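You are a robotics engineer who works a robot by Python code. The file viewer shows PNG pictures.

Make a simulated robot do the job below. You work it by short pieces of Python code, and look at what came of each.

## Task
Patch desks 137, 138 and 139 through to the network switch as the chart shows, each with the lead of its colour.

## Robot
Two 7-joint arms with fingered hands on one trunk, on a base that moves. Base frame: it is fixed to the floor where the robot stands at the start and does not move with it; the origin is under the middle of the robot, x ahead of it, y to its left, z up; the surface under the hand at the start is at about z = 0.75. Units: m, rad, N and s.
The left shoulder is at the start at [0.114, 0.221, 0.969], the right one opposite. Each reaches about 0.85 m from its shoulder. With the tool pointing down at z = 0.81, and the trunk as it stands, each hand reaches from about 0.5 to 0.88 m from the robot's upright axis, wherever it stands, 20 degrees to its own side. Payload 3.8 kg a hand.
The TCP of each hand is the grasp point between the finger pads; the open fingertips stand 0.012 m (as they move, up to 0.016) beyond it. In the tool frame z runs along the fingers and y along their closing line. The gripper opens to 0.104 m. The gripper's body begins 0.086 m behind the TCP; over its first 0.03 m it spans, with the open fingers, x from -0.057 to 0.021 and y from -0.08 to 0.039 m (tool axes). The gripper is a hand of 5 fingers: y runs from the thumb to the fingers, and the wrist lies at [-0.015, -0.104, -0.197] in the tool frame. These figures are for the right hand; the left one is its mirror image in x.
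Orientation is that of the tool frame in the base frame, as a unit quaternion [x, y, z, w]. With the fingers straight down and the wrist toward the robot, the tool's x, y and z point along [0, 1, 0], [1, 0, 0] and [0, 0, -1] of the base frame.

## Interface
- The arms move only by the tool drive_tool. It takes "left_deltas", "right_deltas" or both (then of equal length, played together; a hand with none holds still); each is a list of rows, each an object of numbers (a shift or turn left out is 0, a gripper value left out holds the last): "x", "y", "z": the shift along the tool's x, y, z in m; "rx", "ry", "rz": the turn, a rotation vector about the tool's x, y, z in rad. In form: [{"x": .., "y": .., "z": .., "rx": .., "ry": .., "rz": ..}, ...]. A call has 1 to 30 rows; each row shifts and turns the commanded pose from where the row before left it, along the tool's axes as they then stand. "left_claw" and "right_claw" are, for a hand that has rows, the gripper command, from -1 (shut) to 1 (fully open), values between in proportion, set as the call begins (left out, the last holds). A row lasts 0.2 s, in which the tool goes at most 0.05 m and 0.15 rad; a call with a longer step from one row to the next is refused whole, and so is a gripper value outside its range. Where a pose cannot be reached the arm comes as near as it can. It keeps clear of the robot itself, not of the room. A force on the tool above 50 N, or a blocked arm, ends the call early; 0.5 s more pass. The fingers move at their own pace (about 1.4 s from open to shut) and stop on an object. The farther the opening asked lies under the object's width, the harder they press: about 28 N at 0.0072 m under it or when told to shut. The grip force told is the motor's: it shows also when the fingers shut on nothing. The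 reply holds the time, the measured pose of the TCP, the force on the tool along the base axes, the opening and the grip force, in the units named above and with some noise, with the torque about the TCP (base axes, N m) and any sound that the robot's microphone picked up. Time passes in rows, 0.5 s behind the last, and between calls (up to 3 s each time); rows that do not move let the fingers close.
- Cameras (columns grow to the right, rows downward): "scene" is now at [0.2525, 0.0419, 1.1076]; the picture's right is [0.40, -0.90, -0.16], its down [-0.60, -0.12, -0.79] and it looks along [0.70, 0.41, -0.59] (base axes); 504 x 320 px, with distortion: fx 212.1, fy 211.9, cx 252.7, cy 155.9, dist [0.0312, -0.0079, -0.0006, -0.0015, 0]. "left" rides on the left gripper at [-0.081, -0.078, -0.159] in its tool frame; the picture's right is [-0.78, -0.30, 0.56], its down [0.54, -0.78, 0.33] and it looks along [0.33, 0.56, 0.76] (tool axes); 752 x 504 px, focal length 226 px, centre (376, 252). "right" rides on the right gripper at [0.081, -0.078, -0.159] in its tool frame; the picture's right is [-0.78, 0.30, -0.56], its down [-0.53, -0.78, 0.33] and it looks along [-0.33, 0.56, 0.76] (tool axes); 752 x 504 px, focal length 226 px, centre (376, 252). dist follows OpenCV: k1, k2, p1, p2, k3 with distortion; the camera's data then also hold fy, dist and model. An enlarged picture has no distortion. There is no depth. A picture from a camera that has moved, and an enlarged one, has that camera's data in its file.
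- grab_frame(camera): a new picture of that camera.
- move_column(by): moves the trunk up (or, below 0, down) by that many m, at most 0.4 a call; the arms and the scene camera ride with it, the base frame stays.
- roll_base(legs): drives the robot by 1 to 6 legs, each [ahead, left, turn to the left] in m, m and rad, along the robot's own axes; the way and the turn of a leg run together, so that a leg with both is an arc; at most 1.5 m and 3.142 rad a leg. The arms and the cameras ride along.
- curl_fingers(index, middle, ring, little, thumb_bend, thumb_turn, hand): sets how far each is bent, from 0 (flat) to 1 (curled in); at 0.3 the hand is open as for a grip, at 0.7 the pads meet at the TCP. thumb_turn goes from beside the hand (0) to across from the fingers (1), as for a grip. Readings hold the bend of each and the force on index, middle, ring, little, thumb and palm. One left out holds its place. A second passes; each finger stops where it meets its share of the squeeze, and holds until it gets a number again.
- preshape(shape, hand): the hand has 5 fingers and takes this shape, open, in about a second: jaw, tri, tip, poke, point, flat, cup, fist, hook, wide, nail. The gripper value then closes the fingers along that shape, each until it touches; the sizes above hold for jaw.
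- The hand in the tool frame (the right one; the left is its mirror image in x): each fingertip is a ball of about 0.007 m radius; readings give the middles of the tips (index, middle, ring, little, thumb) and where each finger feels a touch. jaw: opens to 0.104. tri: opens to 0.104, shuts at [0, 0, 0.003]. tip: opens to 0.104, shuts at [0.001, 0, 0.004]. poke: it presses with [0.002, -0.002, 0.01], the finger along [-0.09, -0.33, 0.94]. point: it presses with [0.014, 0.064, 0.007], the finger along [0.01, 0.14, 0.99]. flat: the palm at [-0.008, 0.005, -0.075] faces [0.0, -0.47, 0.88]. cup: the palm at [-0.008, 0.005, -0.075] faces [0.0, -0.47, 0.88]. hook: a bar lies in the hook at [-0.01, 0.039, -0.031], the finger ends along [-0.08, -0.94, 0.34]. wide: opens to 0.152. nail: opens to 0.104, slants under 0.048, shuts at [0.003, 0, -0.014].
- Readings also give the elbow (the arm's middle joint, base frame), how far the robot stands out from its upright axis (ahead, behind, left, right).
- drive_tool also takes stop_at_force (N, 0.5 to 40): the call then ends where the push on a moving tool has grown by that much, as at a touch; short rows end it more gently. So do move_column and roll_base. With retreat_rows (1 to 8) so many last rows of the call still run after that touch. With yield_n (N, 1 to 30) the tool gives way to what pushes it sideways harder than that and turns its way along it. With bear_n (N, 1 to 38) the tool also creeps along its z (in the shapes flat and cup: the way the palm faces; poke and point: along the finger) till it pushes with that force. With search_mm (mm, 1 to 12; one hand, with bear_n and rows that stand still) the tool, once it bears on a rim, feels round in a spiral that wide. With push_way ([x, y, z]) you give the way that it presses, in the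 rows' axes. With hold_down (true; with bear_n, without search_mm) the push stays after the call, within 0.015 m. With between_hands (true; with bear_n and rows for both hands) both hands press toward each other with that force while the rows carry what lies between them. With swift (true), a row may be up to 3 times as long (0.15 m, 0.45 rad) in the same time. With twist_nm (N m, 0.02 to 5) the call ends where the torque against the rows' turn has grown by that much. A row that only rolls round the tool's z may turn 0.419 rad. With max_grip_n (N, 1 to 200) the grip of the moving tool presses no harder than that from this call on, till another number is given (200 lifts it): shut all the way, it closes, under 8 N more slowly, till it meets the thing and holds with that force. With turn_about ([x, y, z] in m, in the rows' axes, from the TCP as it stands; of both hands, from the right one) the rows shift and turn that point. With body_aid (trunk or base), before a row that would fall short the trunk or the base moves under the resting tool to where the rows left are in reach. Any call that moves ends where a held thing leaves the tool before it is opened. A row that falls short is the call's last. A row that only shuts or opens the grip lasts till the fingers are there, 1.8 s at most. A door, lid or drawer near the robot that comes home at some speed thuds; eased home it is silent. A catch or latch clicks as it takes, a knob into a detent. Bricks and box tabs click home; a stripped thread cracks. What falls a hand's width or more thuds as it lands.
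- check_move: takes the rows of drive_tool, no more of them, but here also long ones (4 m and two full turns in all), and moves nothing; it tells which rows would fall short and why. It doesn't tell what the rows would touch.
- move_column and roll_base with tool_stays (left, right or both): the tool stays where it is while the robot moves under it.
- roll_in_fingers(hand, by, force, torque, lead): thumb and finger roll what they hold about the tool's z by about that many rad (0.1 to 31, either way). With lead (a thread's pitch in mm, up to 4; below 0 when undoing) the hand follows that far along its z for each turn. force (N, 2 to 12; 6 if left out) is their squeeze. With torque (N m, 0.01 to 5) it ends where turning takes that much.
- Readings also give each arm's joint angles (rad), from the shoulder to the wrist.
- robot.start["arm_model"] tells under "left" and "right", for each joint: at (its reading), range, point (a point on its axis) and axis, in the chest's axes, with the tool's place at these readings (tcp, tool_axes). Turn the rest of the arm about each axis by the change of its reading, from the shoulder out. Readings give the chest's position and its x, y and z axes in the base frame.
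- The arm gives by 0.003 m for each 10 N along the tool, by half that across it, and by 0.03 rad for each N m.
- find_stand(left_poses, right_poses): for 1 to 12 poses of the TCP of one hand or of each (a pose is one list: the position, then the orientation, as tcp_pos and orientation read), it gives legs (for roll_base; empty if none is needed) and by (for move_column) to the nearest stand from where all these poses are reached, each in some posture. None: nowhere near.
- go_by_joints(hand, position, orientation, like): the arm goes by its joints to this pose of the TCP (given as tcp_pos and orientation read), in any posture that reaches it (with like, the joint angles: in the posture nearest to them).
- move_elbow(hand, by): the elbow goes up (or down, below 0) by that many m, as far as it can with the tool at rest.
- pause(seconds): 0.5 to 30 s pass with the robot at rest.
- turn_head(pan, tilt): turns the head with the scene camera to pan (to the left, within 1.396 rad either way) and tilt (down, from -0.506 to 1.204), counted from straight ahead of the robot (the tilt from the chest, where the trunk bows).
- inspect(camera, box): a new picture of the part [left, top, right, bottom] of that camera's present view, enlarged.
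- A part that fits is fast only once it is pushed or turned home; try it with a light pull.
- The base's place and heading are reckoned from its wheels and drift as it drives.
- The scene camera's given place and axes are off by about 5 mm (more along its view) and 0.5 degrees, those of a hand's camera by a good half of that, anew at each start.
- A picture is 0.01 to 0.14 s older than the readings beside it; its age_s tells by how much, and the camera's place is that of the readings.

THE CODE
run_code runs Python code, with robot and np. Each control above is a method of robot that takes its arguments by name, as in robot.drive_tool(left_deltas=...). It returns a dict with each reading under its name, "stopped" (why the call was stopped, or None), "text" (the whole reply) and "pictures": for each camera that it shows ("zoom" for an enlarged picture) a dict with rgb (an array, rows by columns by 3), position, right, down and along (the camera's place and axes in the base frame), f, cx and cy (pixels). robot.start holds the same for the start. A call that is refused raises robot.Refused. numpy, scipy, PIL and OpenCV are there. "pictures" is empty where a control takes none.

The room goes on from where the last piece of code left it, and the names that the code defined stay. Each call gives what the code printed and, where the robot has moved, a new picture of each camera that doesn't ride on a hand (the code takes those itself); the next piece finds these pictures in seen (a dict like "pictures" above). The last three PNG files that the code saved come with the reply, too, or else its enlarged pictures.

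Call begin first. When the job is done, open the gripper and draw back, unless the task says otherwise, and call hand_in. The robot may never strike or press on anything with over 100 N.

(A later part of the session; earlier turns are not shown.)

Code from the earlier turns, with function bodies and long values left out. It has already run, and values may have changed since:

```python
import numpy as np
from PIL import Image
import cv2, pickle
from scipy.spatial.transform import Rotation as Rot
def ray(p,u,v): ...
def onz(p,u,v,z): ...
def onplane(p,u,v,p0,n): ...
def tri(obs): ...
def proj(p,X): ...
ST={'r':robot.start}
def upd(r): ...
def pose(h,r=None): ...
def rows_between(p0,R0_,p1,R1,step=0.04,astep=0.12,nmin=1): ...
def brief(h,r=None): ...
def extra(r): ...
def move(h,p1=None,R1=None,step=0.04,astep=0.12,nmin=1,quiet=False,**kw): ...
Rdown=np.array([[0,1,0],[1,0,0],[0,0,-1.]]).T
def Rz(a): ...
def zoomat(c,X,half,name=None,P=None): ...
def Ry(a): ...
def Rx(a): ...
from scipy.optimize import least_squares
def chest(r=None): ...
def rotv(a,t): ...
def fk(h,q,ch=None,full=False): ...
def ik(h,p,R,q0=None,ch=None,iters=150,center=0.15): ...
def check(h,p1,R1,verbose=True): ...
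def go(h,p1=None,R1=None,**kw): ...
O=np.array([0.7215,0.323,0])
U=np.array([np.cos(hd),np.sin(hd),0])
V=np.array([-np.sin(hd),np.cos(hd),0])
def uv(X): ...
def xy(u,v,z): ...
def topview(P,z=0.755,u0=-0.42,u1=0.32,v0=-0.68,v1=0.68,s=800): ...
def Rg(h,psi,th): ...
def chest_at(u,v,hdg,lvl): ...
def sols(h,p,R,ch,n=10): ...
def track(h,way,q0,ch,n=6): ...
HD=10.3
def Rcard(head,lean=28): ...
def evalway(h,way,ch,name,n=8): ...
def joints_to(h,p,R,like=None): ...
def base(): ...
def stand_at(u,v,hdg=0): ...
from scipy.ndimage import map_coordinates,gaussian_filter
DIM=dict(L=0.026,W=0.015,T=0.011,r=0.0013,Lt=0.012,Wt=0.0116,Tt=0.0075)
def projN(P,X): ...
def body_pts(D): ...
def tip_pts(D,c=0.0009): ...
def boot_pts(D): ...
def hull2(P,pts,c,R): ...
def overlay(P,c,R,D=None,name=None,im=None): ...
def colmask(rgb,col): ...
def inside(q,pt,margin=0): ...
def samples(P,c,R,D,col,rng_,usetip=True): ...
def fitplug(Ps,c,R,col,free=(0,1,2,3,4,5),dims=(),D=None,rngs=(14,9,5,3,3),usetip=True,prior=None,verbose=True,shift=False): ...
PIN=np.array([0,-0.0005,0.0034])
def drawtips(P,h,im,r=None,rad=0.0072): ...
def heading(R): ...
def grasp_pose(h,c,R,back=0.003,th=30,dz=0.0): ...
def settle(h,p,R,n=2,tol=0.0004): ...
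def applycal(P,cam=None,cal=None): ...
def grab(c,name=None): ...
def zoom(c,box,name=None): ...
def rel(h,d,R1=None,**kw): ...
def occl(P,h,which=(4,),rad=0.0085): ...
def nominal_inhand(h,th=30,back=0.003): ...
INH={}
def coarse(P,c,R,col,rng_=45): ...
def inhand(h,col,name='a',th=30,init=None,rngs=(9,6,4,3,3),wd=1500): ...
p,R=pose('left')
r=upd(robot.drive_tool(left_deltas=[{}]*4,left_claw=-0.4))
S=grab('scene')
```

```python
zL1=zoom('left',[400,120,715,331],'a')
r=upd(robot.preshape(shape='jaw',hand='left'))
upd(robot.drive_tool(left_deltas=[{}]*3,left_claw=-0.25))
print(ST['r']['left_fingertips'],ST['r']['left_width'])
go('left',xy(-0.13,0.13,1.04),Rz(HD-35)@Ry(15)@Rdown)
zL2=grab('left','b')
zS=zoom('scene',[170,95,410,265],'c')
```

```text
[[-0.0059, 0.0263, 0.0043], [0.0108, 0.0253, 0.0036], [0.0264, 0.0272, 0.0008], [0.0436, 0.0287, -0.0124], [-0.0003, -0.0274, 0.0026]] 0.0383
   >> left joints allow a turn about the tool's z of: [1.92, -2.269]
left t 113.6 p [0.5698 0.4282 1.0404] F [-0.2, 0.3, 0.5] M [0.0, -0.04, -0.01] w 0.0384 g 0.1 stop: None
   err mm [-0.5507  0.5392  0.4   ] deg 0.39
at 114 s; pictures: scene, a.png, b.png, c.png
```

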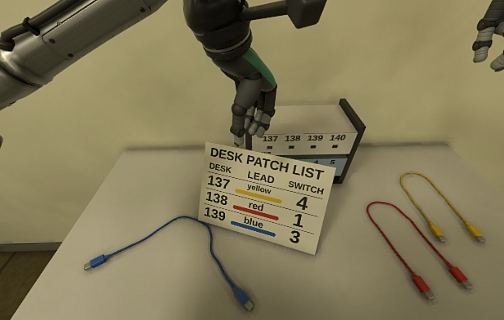

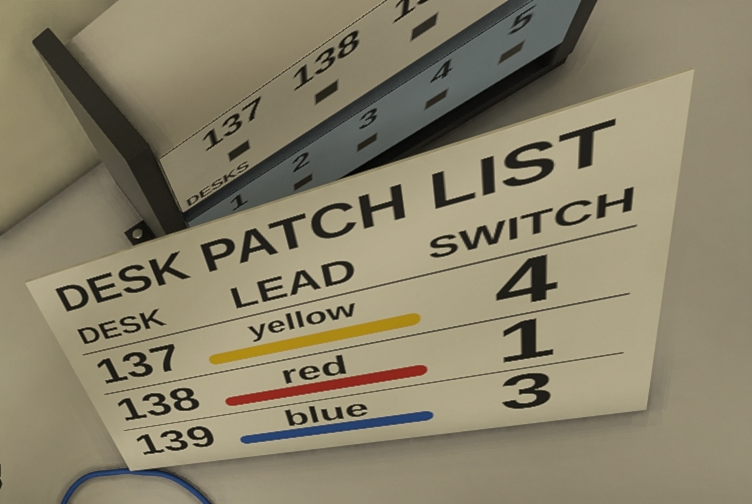

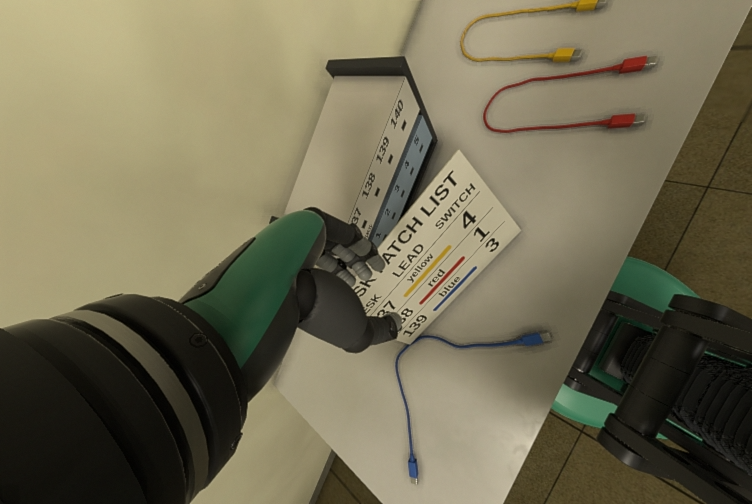

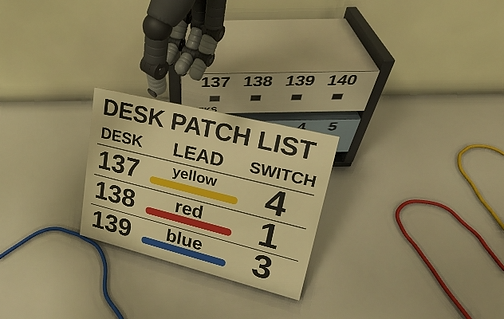

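```python
CH={}
for n,obs in [('TL',[(zL1,25,283),(zS,94,89)]),('TR',[(zL1,694,72),(zL2,458,150),(zS,339,136)]),('BR',[(zL1,646,409),(zL2,521,231),(zS,299,300)]),('BL',[(zL1,131,471),(zL2,409,344),(zS,80,235)])]:
    x,e=tri(obs);CH[n]=uv(x);print(n,uv(x),e)
for n,obs in [('137',[(zL1,239,150),(zS,215,96)]),('138',[(zL1,327,92),(zS,255,97),(zL2,377,192)]),('139',[(zL1,424,26),(zS,296,97),(zL2,390,161)])]:
    x,e=tri(obs);print(n,uv(x),e)
e=CH['TL']-CH['TR'];print(np.linalg.norm(e),np.degrees(np.arctan2(-e[0],e[1])))
s=(CH['TL']+CH['TR']-CH['BL']-CH['BR'])/2;print(np.linalg.norm(s),np.degrees(np.arctan2(np.hypot(*s[:2]),s[2])))
```

```text
TL [-0.0081  0.2412  0.9257] [0.0006, 0.0006]
TR [-0.1109 -0.0446  0.9404] [0.001, 0.0008, 0.0009]
BR [-0.2094 -0.0138  0.7577] [0.0006, 0.0015, 0.0018]
BL [-0.1136  0.272   0.7481] [0.0004, 0.0018, 0.0016]
137 [-0.0025  0.0824  0.9088] [0.0004, 0.0004]
138 [-0.0013  0.027   0.9064] [0.0003, 0.0006, 0.0003]
139 [-0.0015 -0.0272  0.9069] [0.0013, 0.0008, 0.0016]
0.30406670022680093 -19.788588365968536
0.20928457046515275 30.622744425456904
at 114 s; pictures: none, as the robot has not moved
```

```python
print('panel top',uv(onplane(zS,290,74,O,U)),uv(onplane(zL1,300,62,O,U)))
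CHART0=dict(BR=np.array([-0.209,-0.014]),BL=np.array([-0.115,0.271]),head=-18.3)
def chart_pt(fc,head,along,down,lean=28.5,z0=0.753):
    # fc: middle of the front edge (u,v); along: to the left; down: from the top edge along the slope
    a=np.radians(head);n=np.array([np.cos(a),np.sin(a)]);t=np.array([-np.sin(a),np.cos(a)]);s=0.21-down;l=np.radians(lean)
    q=np.array(fc)+t*along+n*(s*np.sin(l)+0.0015)
    return xy(q[0],q[1],z0+s*np.cos(l))
FC0=np.array([-0.162,0.1285])
upd(robot.preshape(shape='tri',hand='left'))
upd(robot.drive_tool(left_deltas=[{}]*3,left_claw=-0.25))
Rc=Rcard(HD-18.3,26);pc=chart_pt(FC0,-18.3,-0.06,0.025)-Rc@PIN;print(uv(pc))
nrm=Rz(HD-18.3)[:,0]
go('left',pc+nrm*0.012+[0,0,0.075],Rc)
go('left',pc+nrm*0.012+[0,0,0.035],Rc,stop_at_force=3)
z=zoomat('left',pc,70,'a');z=zoomat('scene',pc,50,'b');grab('right','c');
```

```text
panel top [-0.     -0.0135  0.9436] [0.     0.0404 0.9457]
[-0.0938  0.0427  0.9184]
   >> left joints allow a turn about the tool's z of: [1.396, -1.047]
left t 117.5 p [0.633  0.3481 0.9937] F [-0.5, -0.1, -0.4] M [-0.01, -0.02, -0.03] w 0.0399 g 0.0 stop: None
   err mm [-0.489   1.487   0.2821] deg 0.63
   >> left joints allow a turn about the tool's z of: [1.571, -1.047]
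left t 119.5 p [0.6326 0.3451 0.9528] F [-0.6, 0.2, -0.1] M [-0.02, -0.01, 0.02] w 0.0399 g 0.1 stop: None
   err mm [-0.889  -1.513  -0.6179] deg 0.26
at 120 s; pictures: scene, a.png, b.png, c.png
```

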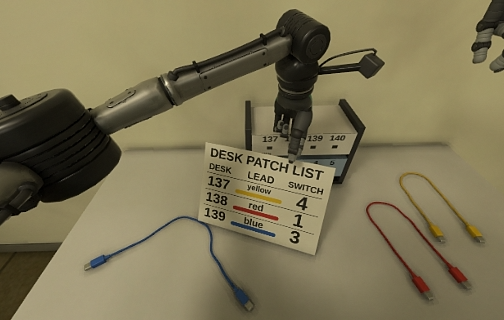

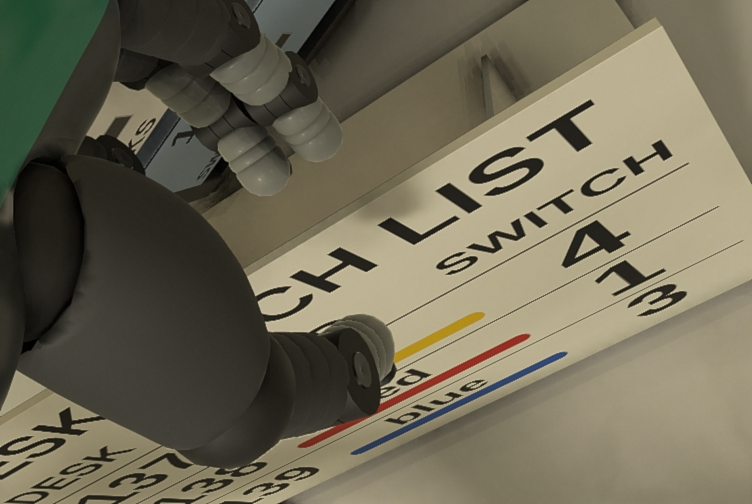

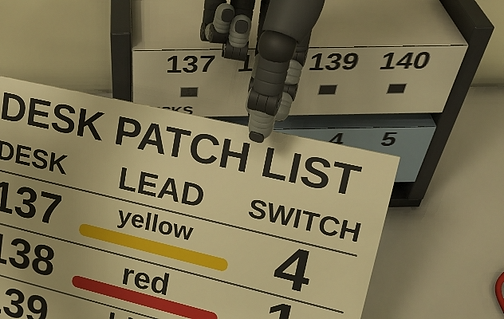

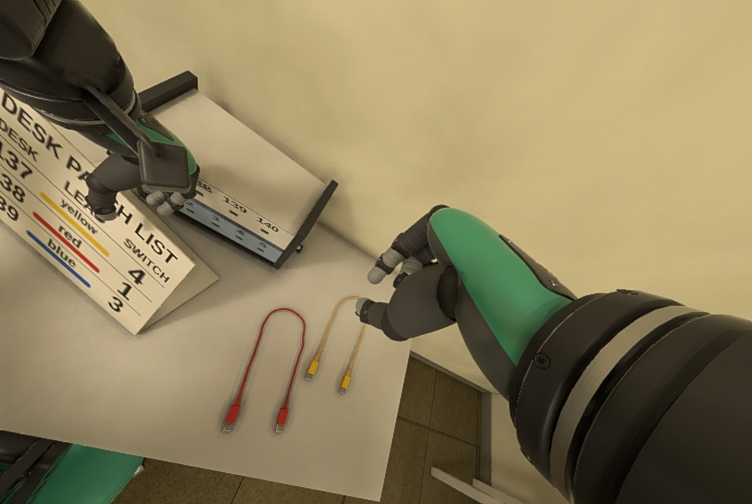

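```python
go('left',pc,Rc,stop_at_force=3)
r=upd(robot.drive_tool(left_deltas=[{}]*7,left_claw=-1,max_grip_n=25));extra(r);brief('left');print(r['left_finger forces'],r['left_fingertips'])
z=zoomat('left',pc,70,'a')
r=rel('left',-U*0.02+[0,0,0.001],step=0.004,stop_at_force=6);print(r['left_finger forces'])
grab('right','b');
```

```text
>> left joints allow a turn about the tool's z of: [1.571, -1.222]
left t 121.3 p [0.6221 0.3483 0.919 ] F [-0.2, -0.7, 0.4] M [-0.01, -0.01, 0.01] w 0.0399 g 0.1 stop: None
   err mm [0.4942 0.017  0.5821] deg 0.26
   >> left joints allow a turn about the tool's z of: [1.571, -1.222]
left t 124.7 p [0.6222 0.3482 0.9189] F [1.1, 0.0, -0.2] M [-0.02, -0.02, -0.03] w 0.0 g 25.0 stop: None
[11.8, 11.8, 0.0, 0.0, 23.3, 0.1] [[-0.0087, 0.0029, 0.0041], [0.0084, 0.0024, 0.0036], [0.0251, -0.0037, -0.0661], [0.0379, -0.0041, -0.071], [-0.0001, -0.0094, 0.0024]]
   >> left joints allow a turn about the tool's z of: [1.745, -1.222]
left t 127.0 p [0.6027 0.3437 0.9208] F [-0.1, -0.1, 0.1] M [-0.04, -0.07, -0.03] w 0.0 g 23.7 stop: None
   err mm [ 0.1777 -0.924   0.9   ] deg 0.36
[12.5, 12.3, 0.1, 0.1, 24.1, 0.0]
at 127 s; pictures: scene, a.png, b.png
```

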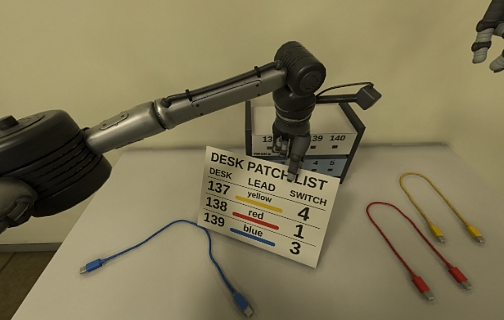

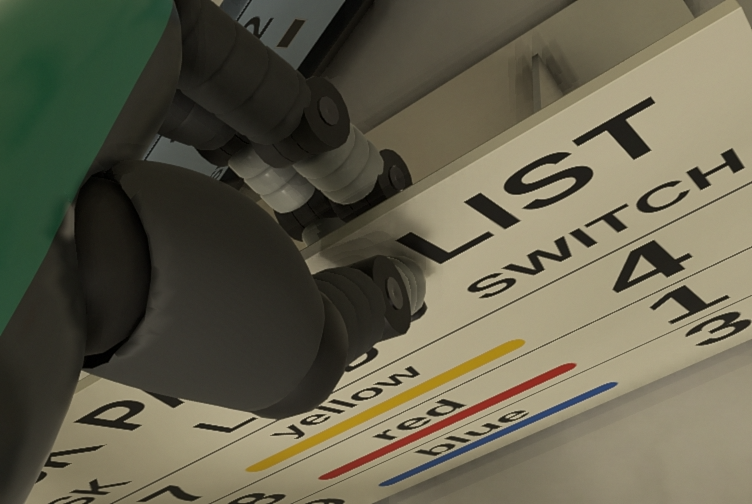

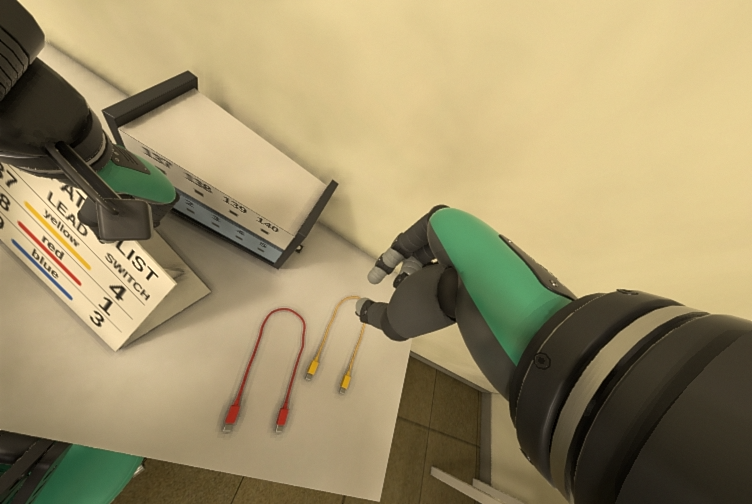

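```python
r=upd(robot.drive_tool(left_deltas=[{}]*5,left_claw=-0.25));extra(r);brief('left')
p,R=pose('left')
go('left',p+nrm*0.012+[0,0,0.04],R,stop_at_force=3)
go('left',p+nrm*0.012+[0,0,0.10]-U*0.02,R)
zL=grab('left','a');zS=zoom('scene',[170,110,410,280],'b');zR=zoom('right',[0,130,330,380],'c')
```

```text
>> left joints allow a turn about the tool's z of: [1.745, -1.222]
left t 129.4 p [0.6027 0.3438 0.9211] F [0.3, -0.5, -0.4] M [-0.01, 0.02, 0.03] w 0.0381 g 0.1 stop: None
   >> left joints allow a turn about the tool's z of: [1.745, -1.222]
left t 132.3 p [0.6147 0.3425 0.9597] F [0.2, -1.1, 0.9] M [-0.03, 0.04, 0.01] w 0.0381 g 0.0 stop: None
   err mm [ 0.1168  0.3701 -1.4   ] deg 0.18
   >> left joints allow a turn about the tool's z of: [1.745, -1.222]
left t 133.8 p [0.5947 0.3367 1.0216] F [0.0, -0.4, 1.1] M [0.02, -0.01, 0.0] w 0.0381 g 0.1 stop: None
   err mm [-0.2055 -1.8539  0.5   ] deg 0.18
at 134 s; pictures: scene, a.png, b.png, c.png
```

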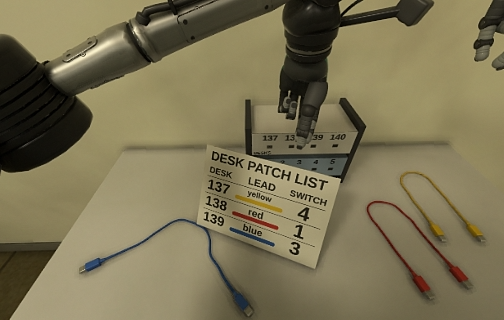

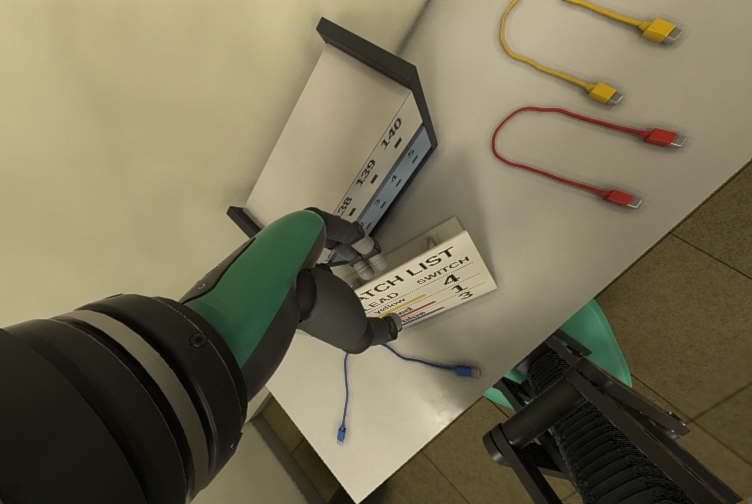

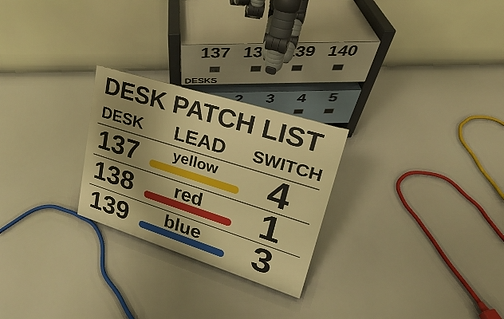

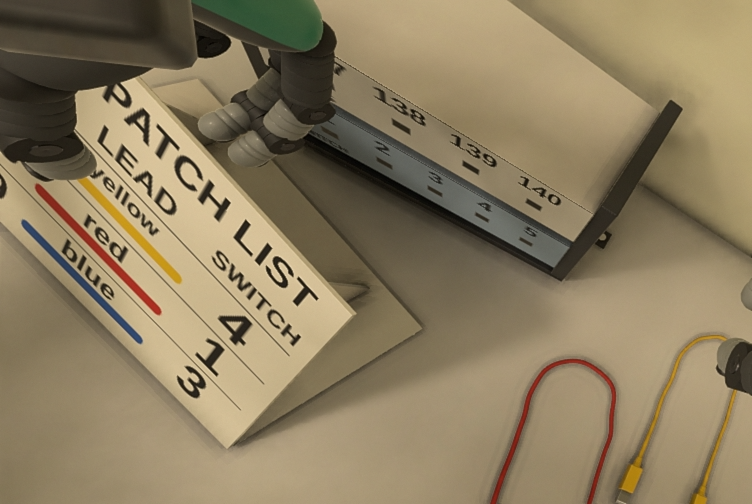

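```python
BR,e=tri([(zL,497,288),(zS,298,297),(zR,228,447)]);print(uv(BR),e)
TR,e=tri([(zL,467,231),(zS,349,129),(zR,351,314)]);print(uv(TR),e)
BL=onz(zS,77,213,0.752);TL=onz(zS,97,65,0.938);BR2=onz(zS,298,297,0.752);TR2=onz(zS,349,129,0.938)
print(uv(BL),uv(TL),uv(BR2),uv(TR2))
for a,b in((BL,BR2),(TL,TR2)):
    e=uv(a)-uv(b);print(np.linalg.norm(e),np.degrees(np.arctan2(-e[0],e[1])))
print(uv(onz(zR,422,328,0.753)))
```

```text
[-0.2382 -0.0069  0.7589] [0.0007, 0.001, 0.0016]
[-0.1418 -0.046   0.9402] [0.001, 0.0006, 0.0015]
[-0.1271  0.2707  0.752 ] [-0.0344  0.2312  0.938 ] [-0.2365 -0.0093  0.752 ] [-0.1406 -0.0472  0.938 ]
0.30065437362168806 -21.344241381204913
0.2979441251668077 -20.88762643815694
[-0.1009 -0.0605  0.753 ]
at 134 s; pictures: none, as the robot has not moved
```

```python
FC1=np.array([-0.1835,0.1315]);h1=-21.2
Rc=Rcard(HD+h1,26);pc=chart_pt(FC1,h1,0.0,0.028)-Rc@PIN;nrm=Rz(HD+h1)[:,0];print(uv(pc))
go('left',pc+nrm*0.010+[0,0,0.075],Rc,quiet=True)
r=go('left',pc+nrm*0.010+[0,0,0.035],Rc,stop_at_force=3,quiet=True)
r=go('left',pc,Rc,stop_at_force=3)
if not r['stopped']:
    r=upd(robot.drive_tool(left_deltas=[{}]*7,left_claw=-1,max_grip_n=200));extra(r);brief('left');print(r['left_finger forces'],r['left_fingertips'])
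    r=rel('left',[0,0,0.025],step=0.005,stop_at_force=8);print(r['left_finger forces'])
zR=zoom('right',[0,130,330,380],'c');grab('left','a');
```

```text
[-0.0993  0.0989  0.9158]
   >> left joints allow a turn about the tool's z of: [1.745, -1.571]
left t 138.7 p [0.6071 0.4024 0.916 ] F [-0.4, -0.8, 0.1] M [0.0, 0.01, -0.01] w 0.0381 g 0.1 stop: None
   err mm [ 1.0015 -0.0986  0.2186] deg 0.15
   >> left joints allow a turn about the tool's z of: [1.745, -1.571]
left t 141.7 p [0.6073 0.4021 0.9159] F [0.8, 0.0, -0.2] M [0.01, -0.07, -0.01] w 0.0 g 28.1 stop: None
[15.8, 11.8, 0.0, 0.0, 27.0, 0.0] [[-0.0088, 0.0033, 0.004], [0.0096, 0.0052, 0.0031], [0.0241, -0.0068, -0.0641], [0.0364, -0.007, -0.0693], [0.0005, -0.0072, 0.0025]]
   >> left joints allow a turn about the tool's z of: [1.745, -1.571]
left t 143.2 p [0.607  0.402  0.9414] F [0.3, 0.4, -1.7] M [0.01, -0.04, -0.03] w 0.0 g 28.3 stop: None
   err mm [-0.3 -0.1  0.5] deg 0.2
[16.1, 11.8, 0.0, 0.0, 27.3, 0.0]
at 143 s; pictures: scene, c.png, a.png
```

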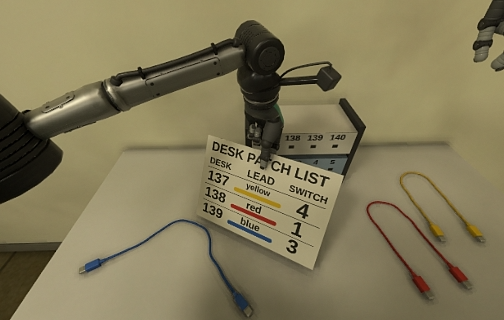

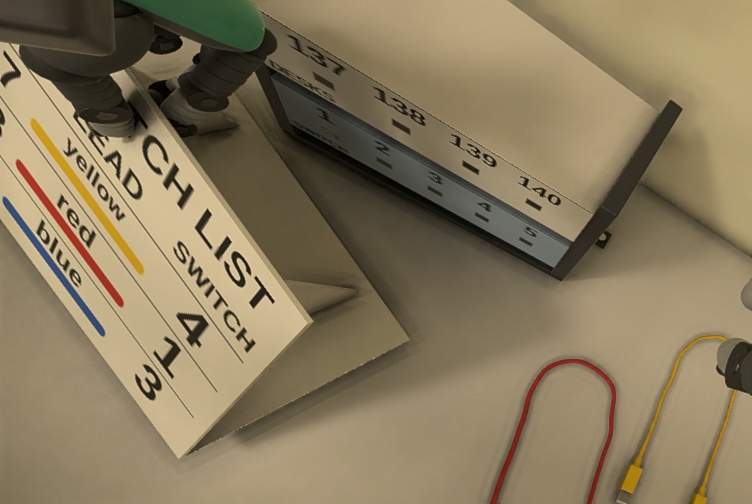

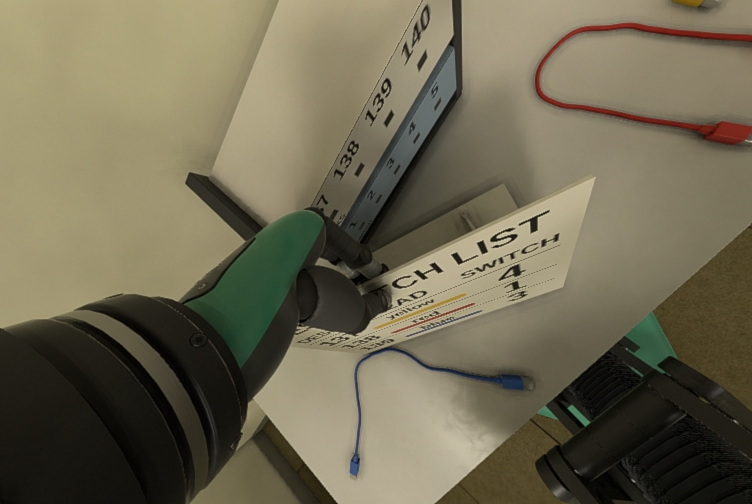

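```python
zS=grab('scene');zL=grab('left')
def chart_model(lean=28.3):
    l=np.radians(lean);s=0.21
    return dict(BR=np.array([0,-0.15,0.003]),BL=np.array([0,0.15,0.003]),TR=np.array([s*np.sin(l),-0.15,0.003+s*np.cos(l)]),TL=np.array([s*np.sin(l),0.15,0.003+s*np.cos(l)]),FR=np.array([0.151,-0.15,0.002]),FL=np.array([0.151,0.15,0.002]))
CM=chart_model()
def fitchart(obs,c0,head):
    def f(x):
        R=Rz(HD+head)@Rot.from_rotvec(x[3:]).as_matrix()
        return np.concatenate([(proj(P,c0+x[:3]+R@CM[k])-[a,b])/P['f']*300 for P,k,a,b in obs])
    s=least_squares(f,np.zeros(6));c=c0+s.x[:3];R=Rz(HD+head)@Rot.from_rotvec(s.x[3:]).as_matrix()
    print('front mid',uv(c),'ypr',(Rot.from_matrix(R).as_euler('ZYX',degrees=True)-[HD,0,0]).round(1),'rms',np.sqrt(np.mean(s.fun**2)).round(2))
    for k in CM: print('  ',k,uv(c+R@CM[k]).round(3))
    return c,R
cc,Rcc=fitchart([(zR,'BR',180,458),(zS,'BR',313,270),(zL,'BR',562,287),(zR,'TR',308,322),(zS,'TR',344,176),(zL,'TR',595,177),(zS,'TL',208,135),(zS,'BL',200,215),(zR,'FR',408,341),(zL,'FR',504,183)],xy(-0.18,0.13,0.77),-25)
```

```text
front mid [-0.1821  0.1372  0.7758] ypr [-27.7   0.9  -1.5] rms 2.2
   BR [-0.252  0.004  0.783]
   BL [-0.112  0.27   0.775]
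   TR [-0.159 -0.039  0.966]
   TL [-0.019  0.227  0.958]
   FR [-0.118 -0.066  0.78 ]
   FL [0.021 0.2   0.771]
at 143 s; pictures: none, as the robot has not moved
```

```python
p,R=pose('left');cl=R.T@(cc-p);Rl=R.T@Rcc
def tool_for(c,Rw): Rt=Rw@Rl.T;return c-Rt@cl,Rt
W=[tool_for(xy(-0.19,0.125,0.79),Rz(HD)),tool_for(xy(-0.185,0.40,0.79),Rz(HD)),tool_for(xy(-0.045,0.40,0.775),Rz(HD))]
rows=[];a,b=p,R
for q,Q in W: rows+=rows_between(a,b,q,Q,0.08,0.2);a,b=q,Q
print(robot.check_move(left_deltas=rows)['text'].split('\n')[0])
r=go('left',*W[0],step=0.012,astep=0.05,stop_at_force=6)
if not r['stopped']: r=go('left',*W[1],step=0.02)
grab('left','a');
```

```text
every row is in reach
   >> left joints allow a turn about the tool's z of: [2.443, -1.396]
left t 145.7 p [0.6009 0.4289 0.9566] F [-0.1, 0.7, -0.7] M [0.03, -0.06, 0.02] w 0.0 g 28.2 stop: None
   err mm [ 0.5904  1.0604 -0.423 ] deg 0.32
   >> left joints allow a turn about the tool's z of: [1.92, -1.92]
left t 149.0 p [0.5556 0.6995 0.9561] F [-0.3, -0.4, -1.3] M [0.0, -0.02, -0.03] w 0.0 g 27.8 stop: None
   err mm [-0.4584  0.198  -0.923 ] deg 0.58
at 149 s; pictures: scene, a.png
```

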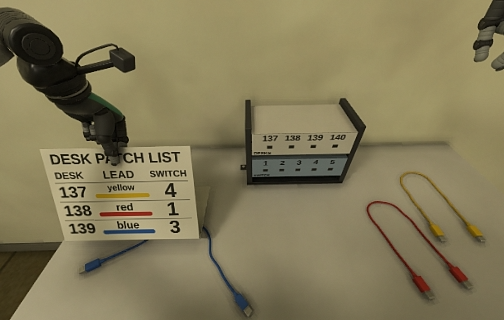

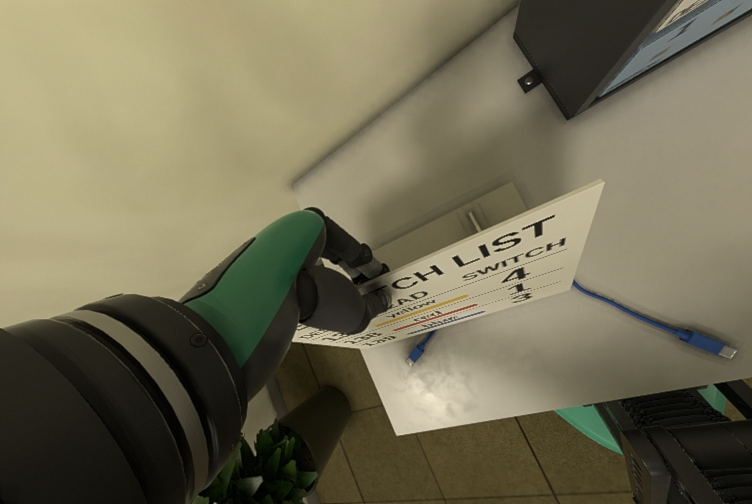

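```python
r=go('left',*W[2],step=0.015)
r=rel('left',[0,0,-0.032],step=0.002,stop_at_force=3.5)
r=upd(robot.pause(seconds=0.6));brief('left')
grab('left','a');zoom('scene',[30,90,270,260],'b');
```

```text
>> left joints allow a turn about the tool's z of: [0.873, -1.047]
left t 151.4 p [0.6932 0.7218 0.9404] F [0.0, -0.6, -1.7] M [0.02, -0.05, 0.01] w 0.0 g 27.6 stop: None
   err mm [-0.6023 -2.5343 -1.623 ] deg 0.68
   >> left joints allow a turn about the tool's z of: [0.873, -1.047]
   >> stopped in row 17 (left hand): the force on the tool changed by as much as was asked; the commanded pose now lies on the row's line, as far along as the tool got
left t 155.2 p [0.6939 0.7231 0.9161] F [0.2, -0.7, -0.6] M [0.04, -0.05, 0.01] w 0.0 g 28.0 stop: stopped in row 17 (left hand): the force on the tool changed by as much as was asked; the commanded pose now lies on the row's line, as far along as the tool got
   err mm [0.7 1.3 7.7] deg 0.14
left t 155.8 p [0.6939 0.7231 0.9161] F [0.2, -0.4, -1.7] M [0.05, 0.0, -0.03] w 0.0 g 28.1 stop: None
at 156 s; pictures: scene, a.png, b.png
```

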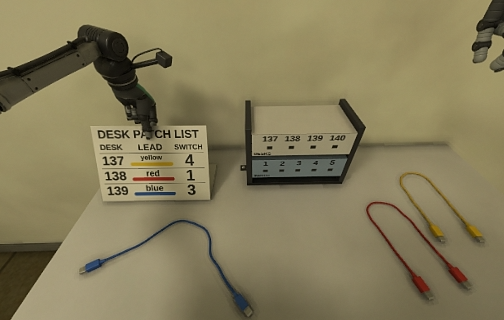

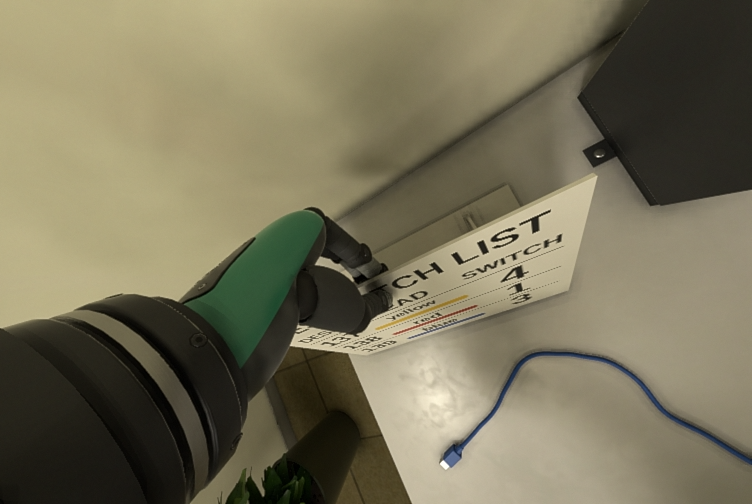

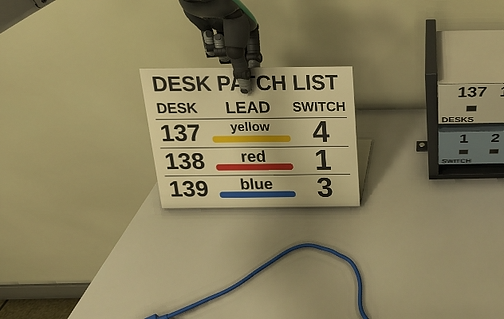

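```python
rel('left',[0,0,-0.0008],quiet=True)
r=upd(robot.drive_tool(left_deltas=[{}]*6,left_claw=-0.25));extra(r);brief('left')
PARKGRIP=pose('left');p,R=PARKGRIP
go('left',p+U*0.008+[0,0,0.04],R,stop_at_force=3)
go('left',p-U*0.02+[0,0,0.08],R)
go('left',xy(-0.15,0.28,1.03),Rz(HD-20)@Rdown)
upd(robot.preshape(shape='tip',hand='left'))
upd(robot.drive_tool(left_deltas=[{}]*3,left_claw=-0.35))
grab('left','a');zoom('scene',[230,95,380,190],'b');
```

```text
>> left joints allow a turn about the tool's z of: [0.873, -1.047]
left t 158.7 p [0.6936 0.7223 0.913 ] F [0.8, 1.0, -0.3] M [0.02, 0.0, 0.02] w 0.0399 g 0.0 stop: None
   >> left joints allow a turn about the tool's z of: [0.873, -1.047]
left t 160.8 p [0.7012 0.7242 0.9542] F [-0.3, 0.4, -0.9] M [0.02, 0.02, 0.01] w 0.0399 g 0.0 stop: None
   err mm [-0.2711  0.4696  1.2   ] deg 0.0
   >> left joints allow a turn about the tool's z of: [1.047, -1.222]
left t 161.8 p [0.6744 0.7187 0.9935] F [-0.2, -1.4, -0.4] M [-0.03, -0.01, 0.0] w 0.0399 g 0.0 stop: None
   err mm [ 0.4777 -0.024   0.5   ] deg 0.0
   >> left joints allow a turn about the tool's z of: [3.491, -2.618]
left t 164.0 p [0.5248 0.5724 1.0288] F [-0.1, -0.5, 0.8] M [-0.01, 0.0, 0.01] w 0.0399 g 0.1 stop: None
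   err mm [ 0.9474  0.7325 -1.2   ] deg 0.35
at 167 s; pictures: scene, a.png, b.png
```

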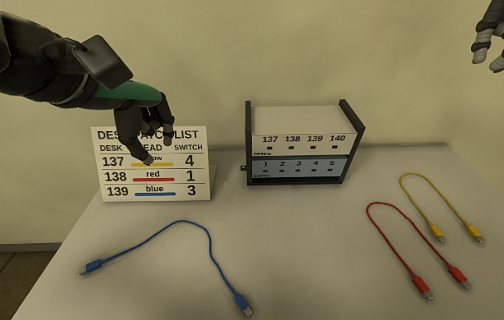

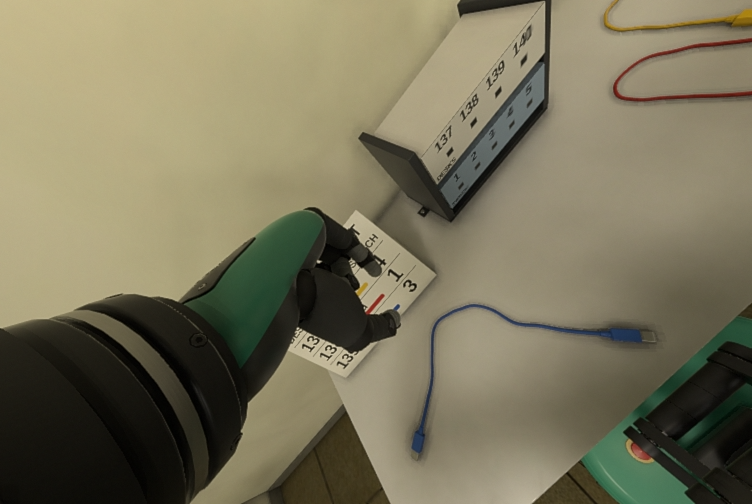

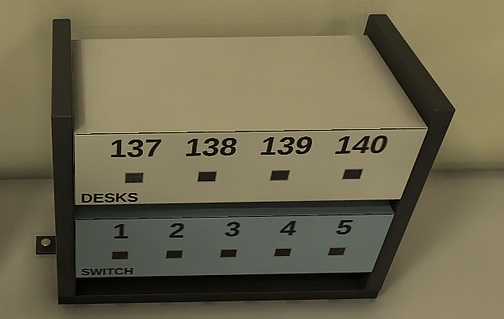

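```python
PORT={'137':(0.0825,0.907),'138':(0.0275,0.907),'139':(-0.0275,0.907),'140':(-0.0825,0.907),'1':(0.09,0.821),'2':(0.045,0.821),'3':(0,0.821),'4':(-0.045,0.821),'5':(-0.09,0.821)}
def port(n): return xy(0,*PORT[n])
def rect(P,n,hw=0.013,hh=0.011,s=10000,u=0):
    v0,z0=PORT[n]
    zz,vv=np.meshgrid(z0+hh-np.arange(int(2*hh*s))/s,v0+hw-np.arange(int(2*hw*s))/s,indexing='ij')
    X=O+u*U+vv[...,None]*V+zz[...,None]*np.array([0,0,1.])
    q=projN(P,X.reshape(-1,3)).reshape(*zz.shape,2).astype('f4')
    return cv2.remap(P['rgb'],q[...,0],q[...,1],cv2.INTER_CUBIC)
go('left',xy(-0.09,0.13,0.87),Rz(HD-10)@Ry(-35)@Rdown)
L=grab('left','a')
z=zoomat('left',port('3'),42,'b',L)
ims=[rect(zoomat('left',port(n),42,None,L),n) for n in ['137','138','139','1','3','4']]
Image.fromarray(np.vstack([np.hstack(ims[:3]),np.hstack(ims[3:])])).save('c.png')
```

```text
>> left joints allow a turn about the tool's z of: [1.571, -1.571]
left t 168.6 p [0.6088 0.4365 0.8692] F [-0.4, 0.5, 0.0] M [0.04, -0.01, 0.01] w 0.0315 g 0.0 stop: None
   err mm [-0.9061  1.6871 -0.8   ] deg 0.54
at 169 s; pictures: scene, a.png, b.png, c.png
```

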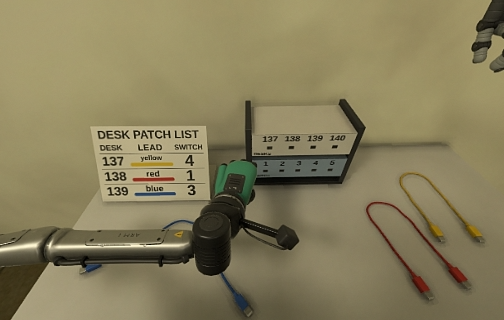

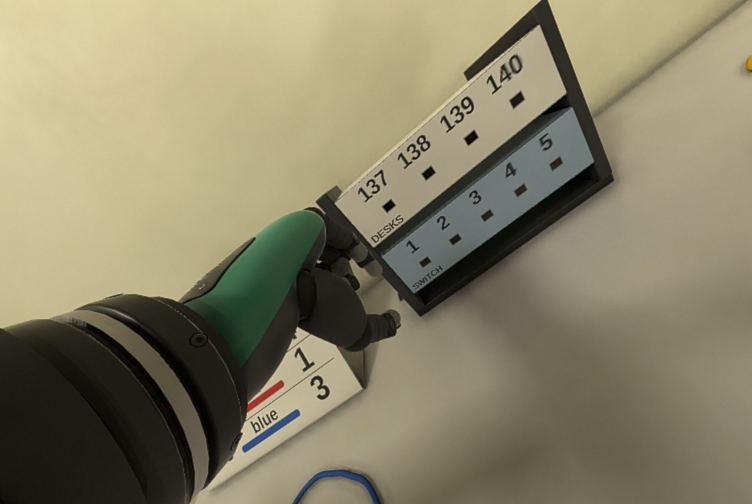

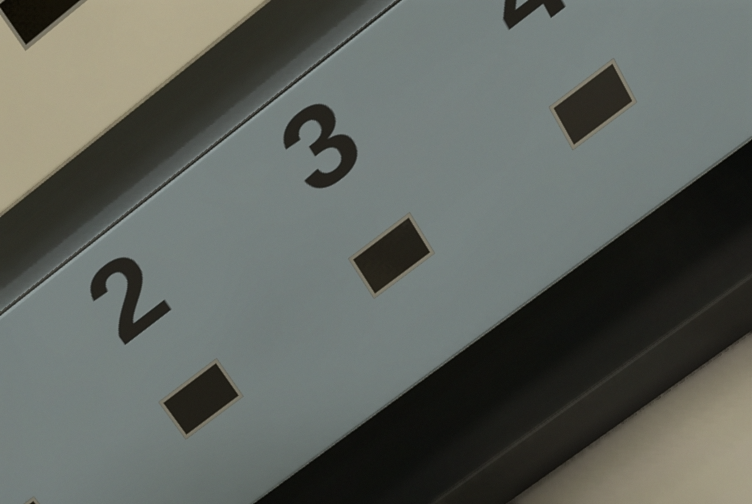

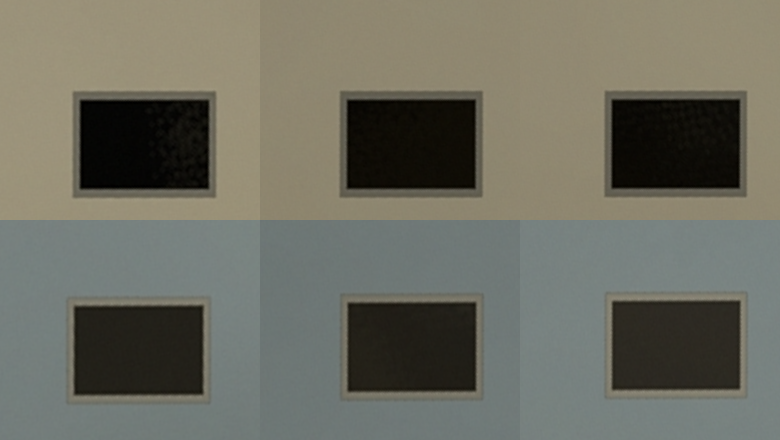

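```python
def detect(P,n,hw=0.016,hh=0.014,s=10000):
    im=rect(P,n,hw,hh,s).astype(float).mean(2);g=gaussian_filter(im,1.5)
    # find a dark 12.8 x 8.9 rectangle
    t=np.zeros((121,161),'f4');t[16:105,16:144]=-1;t-=t.mean()
    sc=cv2.matchTemplate(g.astype('f4'),t,cv2.TM_CCOEFF_NORMED);j=np.unravel_index(np.argmax(sc),sc.shape)
    if sc[j]<0.75 or min(j)==0 or j[0]==sc.shape[0]-1 or j[1]==sc.shape[1]-1: return None
    cy,cx=j[0]+60,j[1]+79.5
    def edge(pr,x0,sign):
        d=np.gradient(pr)*sign;lo=int(x0-9);k=lo+np.argmax(d[lo:lo+19]);w=np.clip(d[k-3:k+4],0,None)**2
        return (w*np.arange(k-3,k+4)).sum()/w.sum()
    row=g[int(cy-28):int(cy+28)].mean(0);colm=g[:,int(cx-45):int(cx+45)].mean(1)
    try:
        l,r_=edge(row,cx-64,-1),edge(row,cx+64,1);tp,bt=edge(colm,cy-44.5,-1),edge(colm,cy+44.5,1)
    except Exception: return None
    v0,z0=PORT[n];X=xy(0,v0+hw-(l+r_)/2/s,z0+hh-(tp+bt)/2/s)
    return dict(P=P,n=n,px=projN(P,X[None])[0],size=((r_-l)/s,(bt-tp)/s),score=float(sc[j]),X=X)
def see_ports(cam,names=None,show=False):
    F=grab(cam);out=[];H,W=F['rgb'].shape[:2]
    for n in names or PORT:
        if (port(n)-F['position'])@F['along']<0.03: continue
        u,v=proj(F,port(n))
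        if not(15<u<W-15 and 15<v<H-15): continue
        P=zoomat(cam,port(n),42 if cam!='scene' else 27,None,F);d=detect(P,n)
        if d:
            out.append(d)
            if show: print(n,uv(d['X']),np.round(np.array(d['size'])*1000,2),round(d['score'],2))
    return out
OBS=[see_ports('left',show=True)]
cands=[(xy(-0.10,0.10,0.88),Rz(HD+25)@Ry(-25)@Rdown),(xy(-0.10,0.06,0.86),Rz(HD+50)@Rx(0)@Ry(-30)@Rdown),(xy(-0.12,0.05,0.90),Rg('left',HD-35,40)),(xy(-0.10,0.03,0.86),Rg('left',HD-25,35)),(xy(-0.16,0.08,0.92),Rz(HD-15)@Ry(-10)@Rdown),(xy(-0.11,0.16,0.90),Rz(HD-30)@Ry(-45)@Rx(-20)@Rdown)]
for p,R in cands:
    if check('left',p,R,False):
        move('left',p,R,quiet=True);upd(robot.pause(seconds=0.5));o=see_ports('left');OBS.append(o);print(uv(p),len(o),uv(o[0]['P']['position']) if o else None)
```

```text
137 [-0.      0.0811  0.9036] [12.88  8.9 ] 0.95
138 [0.     0.0254 0.9036] [12.84  8.9 ] 0.95
139 [ 0.     -0.03    0.9037] [12.8   8.88] 0.95
140 [ 0.     -0.0852  0.9037] [12.77  8.89] 0.96
1 [-0.      0.0892  0.819 ] [12.91  8.91] 0.98
2 [-0.      0.0434  0.8192] [12.87  8.9 ] 0.98
3 [-0.     -0.0021  0.8193] [12.83  8.89] 0.98
4 [ 0.     -0.0476  0.8195] [12.8   8.89] 0.98
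5 [-0.     -0.0928  0.8197] [12.76  8.87] 0.98
[-0.1   0.1   0.88] 9 [-0.1931 -0.033   0.9897]
left hand would fall short: row 2 (row 2: the arm would meet the robot's body; short by 0.015 m and 0.14 rad; another posture of the arm reaches the last pose; with body_aid the robot looks for a place from which the rows are in reach)
[-0.12  0.05  0.9 ] 9 [-0.1994  0.0095  1.0733]
[-0.1   0.03  0.86] 9 [-0.1578 -0.03    1.0377]
[-0.16  0.08  0.92] 7 [-0.2837  0.0314  1.061 ]
[-0.11  0.16  0.9 ] 9 [-0.2783  0.2328  0.97  ]
at 181 s; pictures: scene, 344_zoom.png, 345_zoom.png, 346_zoom.png
```

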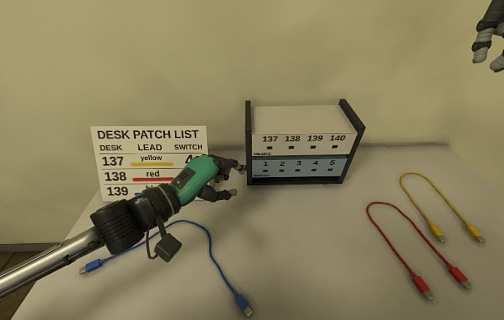

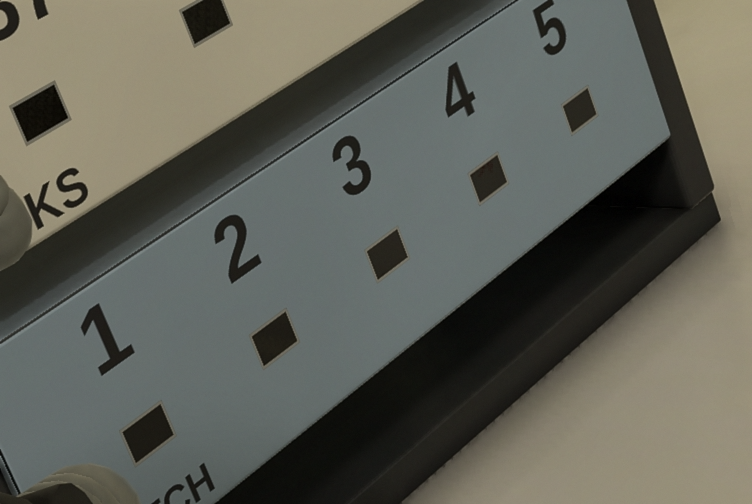

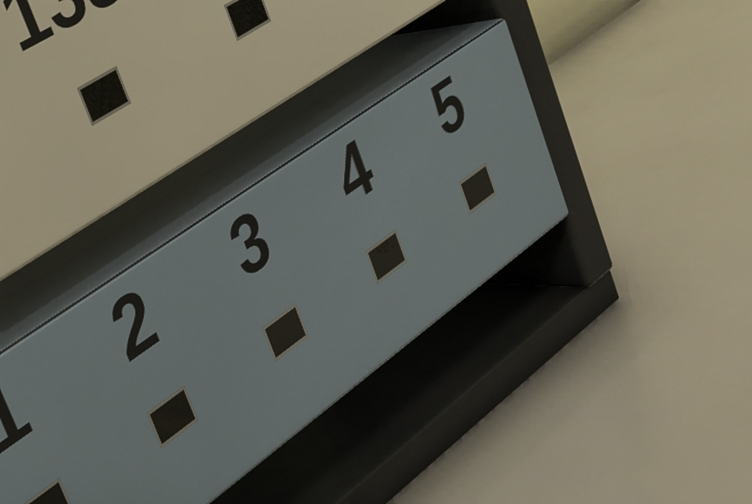

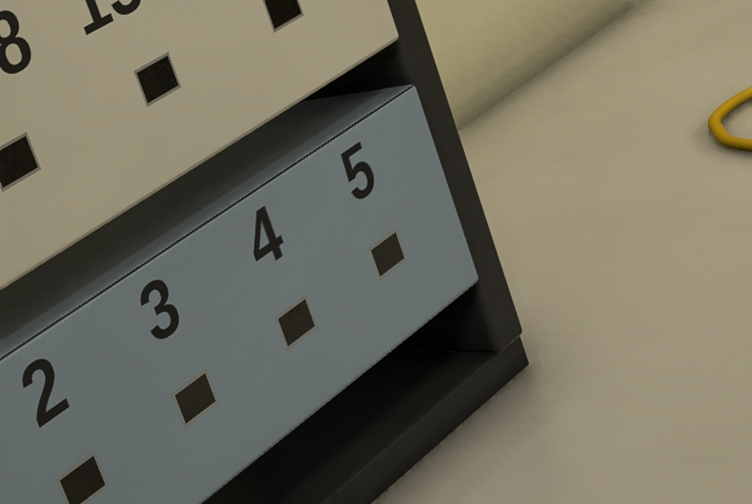

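```python
go('left',xy(-0.17,0.18,0.98),Rz(HD-10)@Ry(-20)@Rdown,quiet=True)
go('left',xy(-0.17,0.42,1.10),Rz(HD)@Rdown,quiet=True)
upd(robot.drive_tool(right_deltas=[{}]*2,right_claw=-0.35))
go('right',xy(-0.13,-0.15,1.0),Rz(HD+10)@Ry(-15)@Rdown,quiet=True)
cands=[(xy(-0.09,-0.13,0.87),Rz(HD+10)@Ry(-35)@Rdown),(xy(-0.10,-0.17,0.90),Rz(HD+30)@Ry(-45)@Rx(20)@Rdown),(xy(-0.10,-0.10,0.88),Rz(HD-25)@Ry(-25)@Rdown),(xy(-0.15,-0.08,0.92),Rz(HD+15)@Ry(-10)@Rdown),(xy(-0.12,-0.05,0.90),Rg('right',HD+35,40)),(xy(-0.10,-0.03,0.86),Rg('right',HD+15,35)),(xy(-0.08,0.0,0.84),Rg('right',HD,30))]
for p,R in cands:
    if check('right',p,R,False):
        move('right',p,R,quiet=True);upd(robot.pause(seconds=0.5));o=see_ports('right');OBS.append(o);print(uv(p),len(o),uv(o[0]['P']['position']) if o else None,ST['r']['right_joint angles'])
grab('right','a');
```

```text
left hand would fall short: row 2, 3, 4 (row 2: joint 4 at its end (1 is at the shoulder); short by 0.003 m and 0.017 rad; the last pose is in reach with the trunk moved by 0.05 m; with body_aid the robot looks for a place from which the rows are in reach)
Traceback (most recent call last):
  File "code48", line 2, in <module>
    go('left',xy(-0.17,0.18,0.98),Rz(HD-10)@Ry(-20)@Rdown,quiet=True)
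    ~~^^^^^^^^^^^^^^^^^^^^^^^^^^^^^^^^^^^^^^^^^^^^^^^^^^^^^^^^^^^^^^^
  File "code11", line 12, in go
    if not check(h,p1,R1,False): raise RuntimeError('not reachable')
                                 ^^^^^^^^^^^^^^^^^^^^^^^^^^^^^^^^^^^
RuntimeError: not reachable
at 181 s; pictures: scene
```

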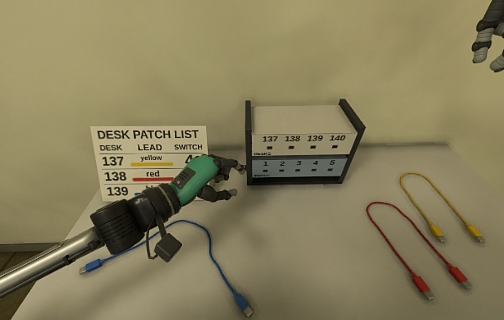

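```python
go('left',xy(-0.12,0.17,1.02),Rz(HD-15)@Ry(-10)@Rdown,quiet=True)
go('left',xy(-0.13,0.42,1.10),Rz(HD)@Rdown,quiet=True)
upd(robot.drive_tool(right_deltas=[{}]*2,right_claw=-0.35))
go('right',xy(-0.10,-0.18,1.03),Rz(HD+10)@Ry(-10)@Rdown,quiet=True)
cands=[(xy(-0.09,-0.13,0.87),Rz(HD+10)@Ry(-35)@Rdown),(xy(-0.09,-0.17,0.90),Rz(HD+30)@Ry(-45)@Rx(20)@Rdown),(xy(-0.10,-0.10,0.88),Rz(HD-25)@Ry(-25)@Rdown),(xy(-0.15,-0.08,0.92),Rz(HD+15)@Ry(-10)@Rdown),(xy(-0.12,-0.05,0.90),Rg('right',HD+35,40)),(xy(-0.10,-0.03,0.86),Rg('right',HD+15,35)),(xy(-0.08,0.0,0.84),Rg('right',HD,30))]
for p,R in cands:
    if check('right',p,R,False):
        move('right',p,R,quiet=True);upd(robot.pause(seconds=0.5));o=see_ports('right');OBS.append(o);print(uv(p),len(o),uv(o[0]['P']['position']) if o else None,ST['r']['right_joint angles'])
grab('right','a');
```

```text
[-0.09 -0.13  0.87] 9 [-0.2558 -0.0783  0.9571] [1.042, 1.569, -1.379, 2.337, -0.346, -0.627, 1.765]
[-0.09 -0.17  0.9 ] 9 [-0.2556 -0.2432  0.9686] [2.456, 1.737, -2.58, 1.883, 0.031, 0.592, 1.45]
[-0.1  -0.1   0.88] 9 [-0.1917  0.0322  0.9944] [1.815, 1.107, -1.902, 2.436, 0.314, -1.655, 1.857]
right hand would fall short: row 2, 3, 4 (row 2: joint 4 at its end (1 is at the shoulder); short by 0.016 m and 0.175 rad; the last pose is in reach with the trunk moved by 0.05 m; with body_aid the robot looks for a place from which the rows are in reach)
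right hand would fall short: row 3, 4 (row 3: joint 4 at its end (1 is at the shoulder); short by 0.004 m and 0.052 rad; the last pose is in reach with the trunk moved by 0.05 m; with body_aid the robot looks for a place from which the rows are in reach)
[-0.1  -0.03  0.86] 9 [-0.1461  0.0389  1.0362] [1.489, 0.803, -1.606, 2.262, 0.51, -1.941, 2.854]
right hand would fall short: row 2 (row 2: joint 6, 7 at its end (1 is at the shoulder); short by 0.016 m and 0.105 rad; another posture of the arm reaches the last pose; with body_aid the robot looks for a place from which the rows are in reach)
at 199 s; pictures: scene, a.png
```

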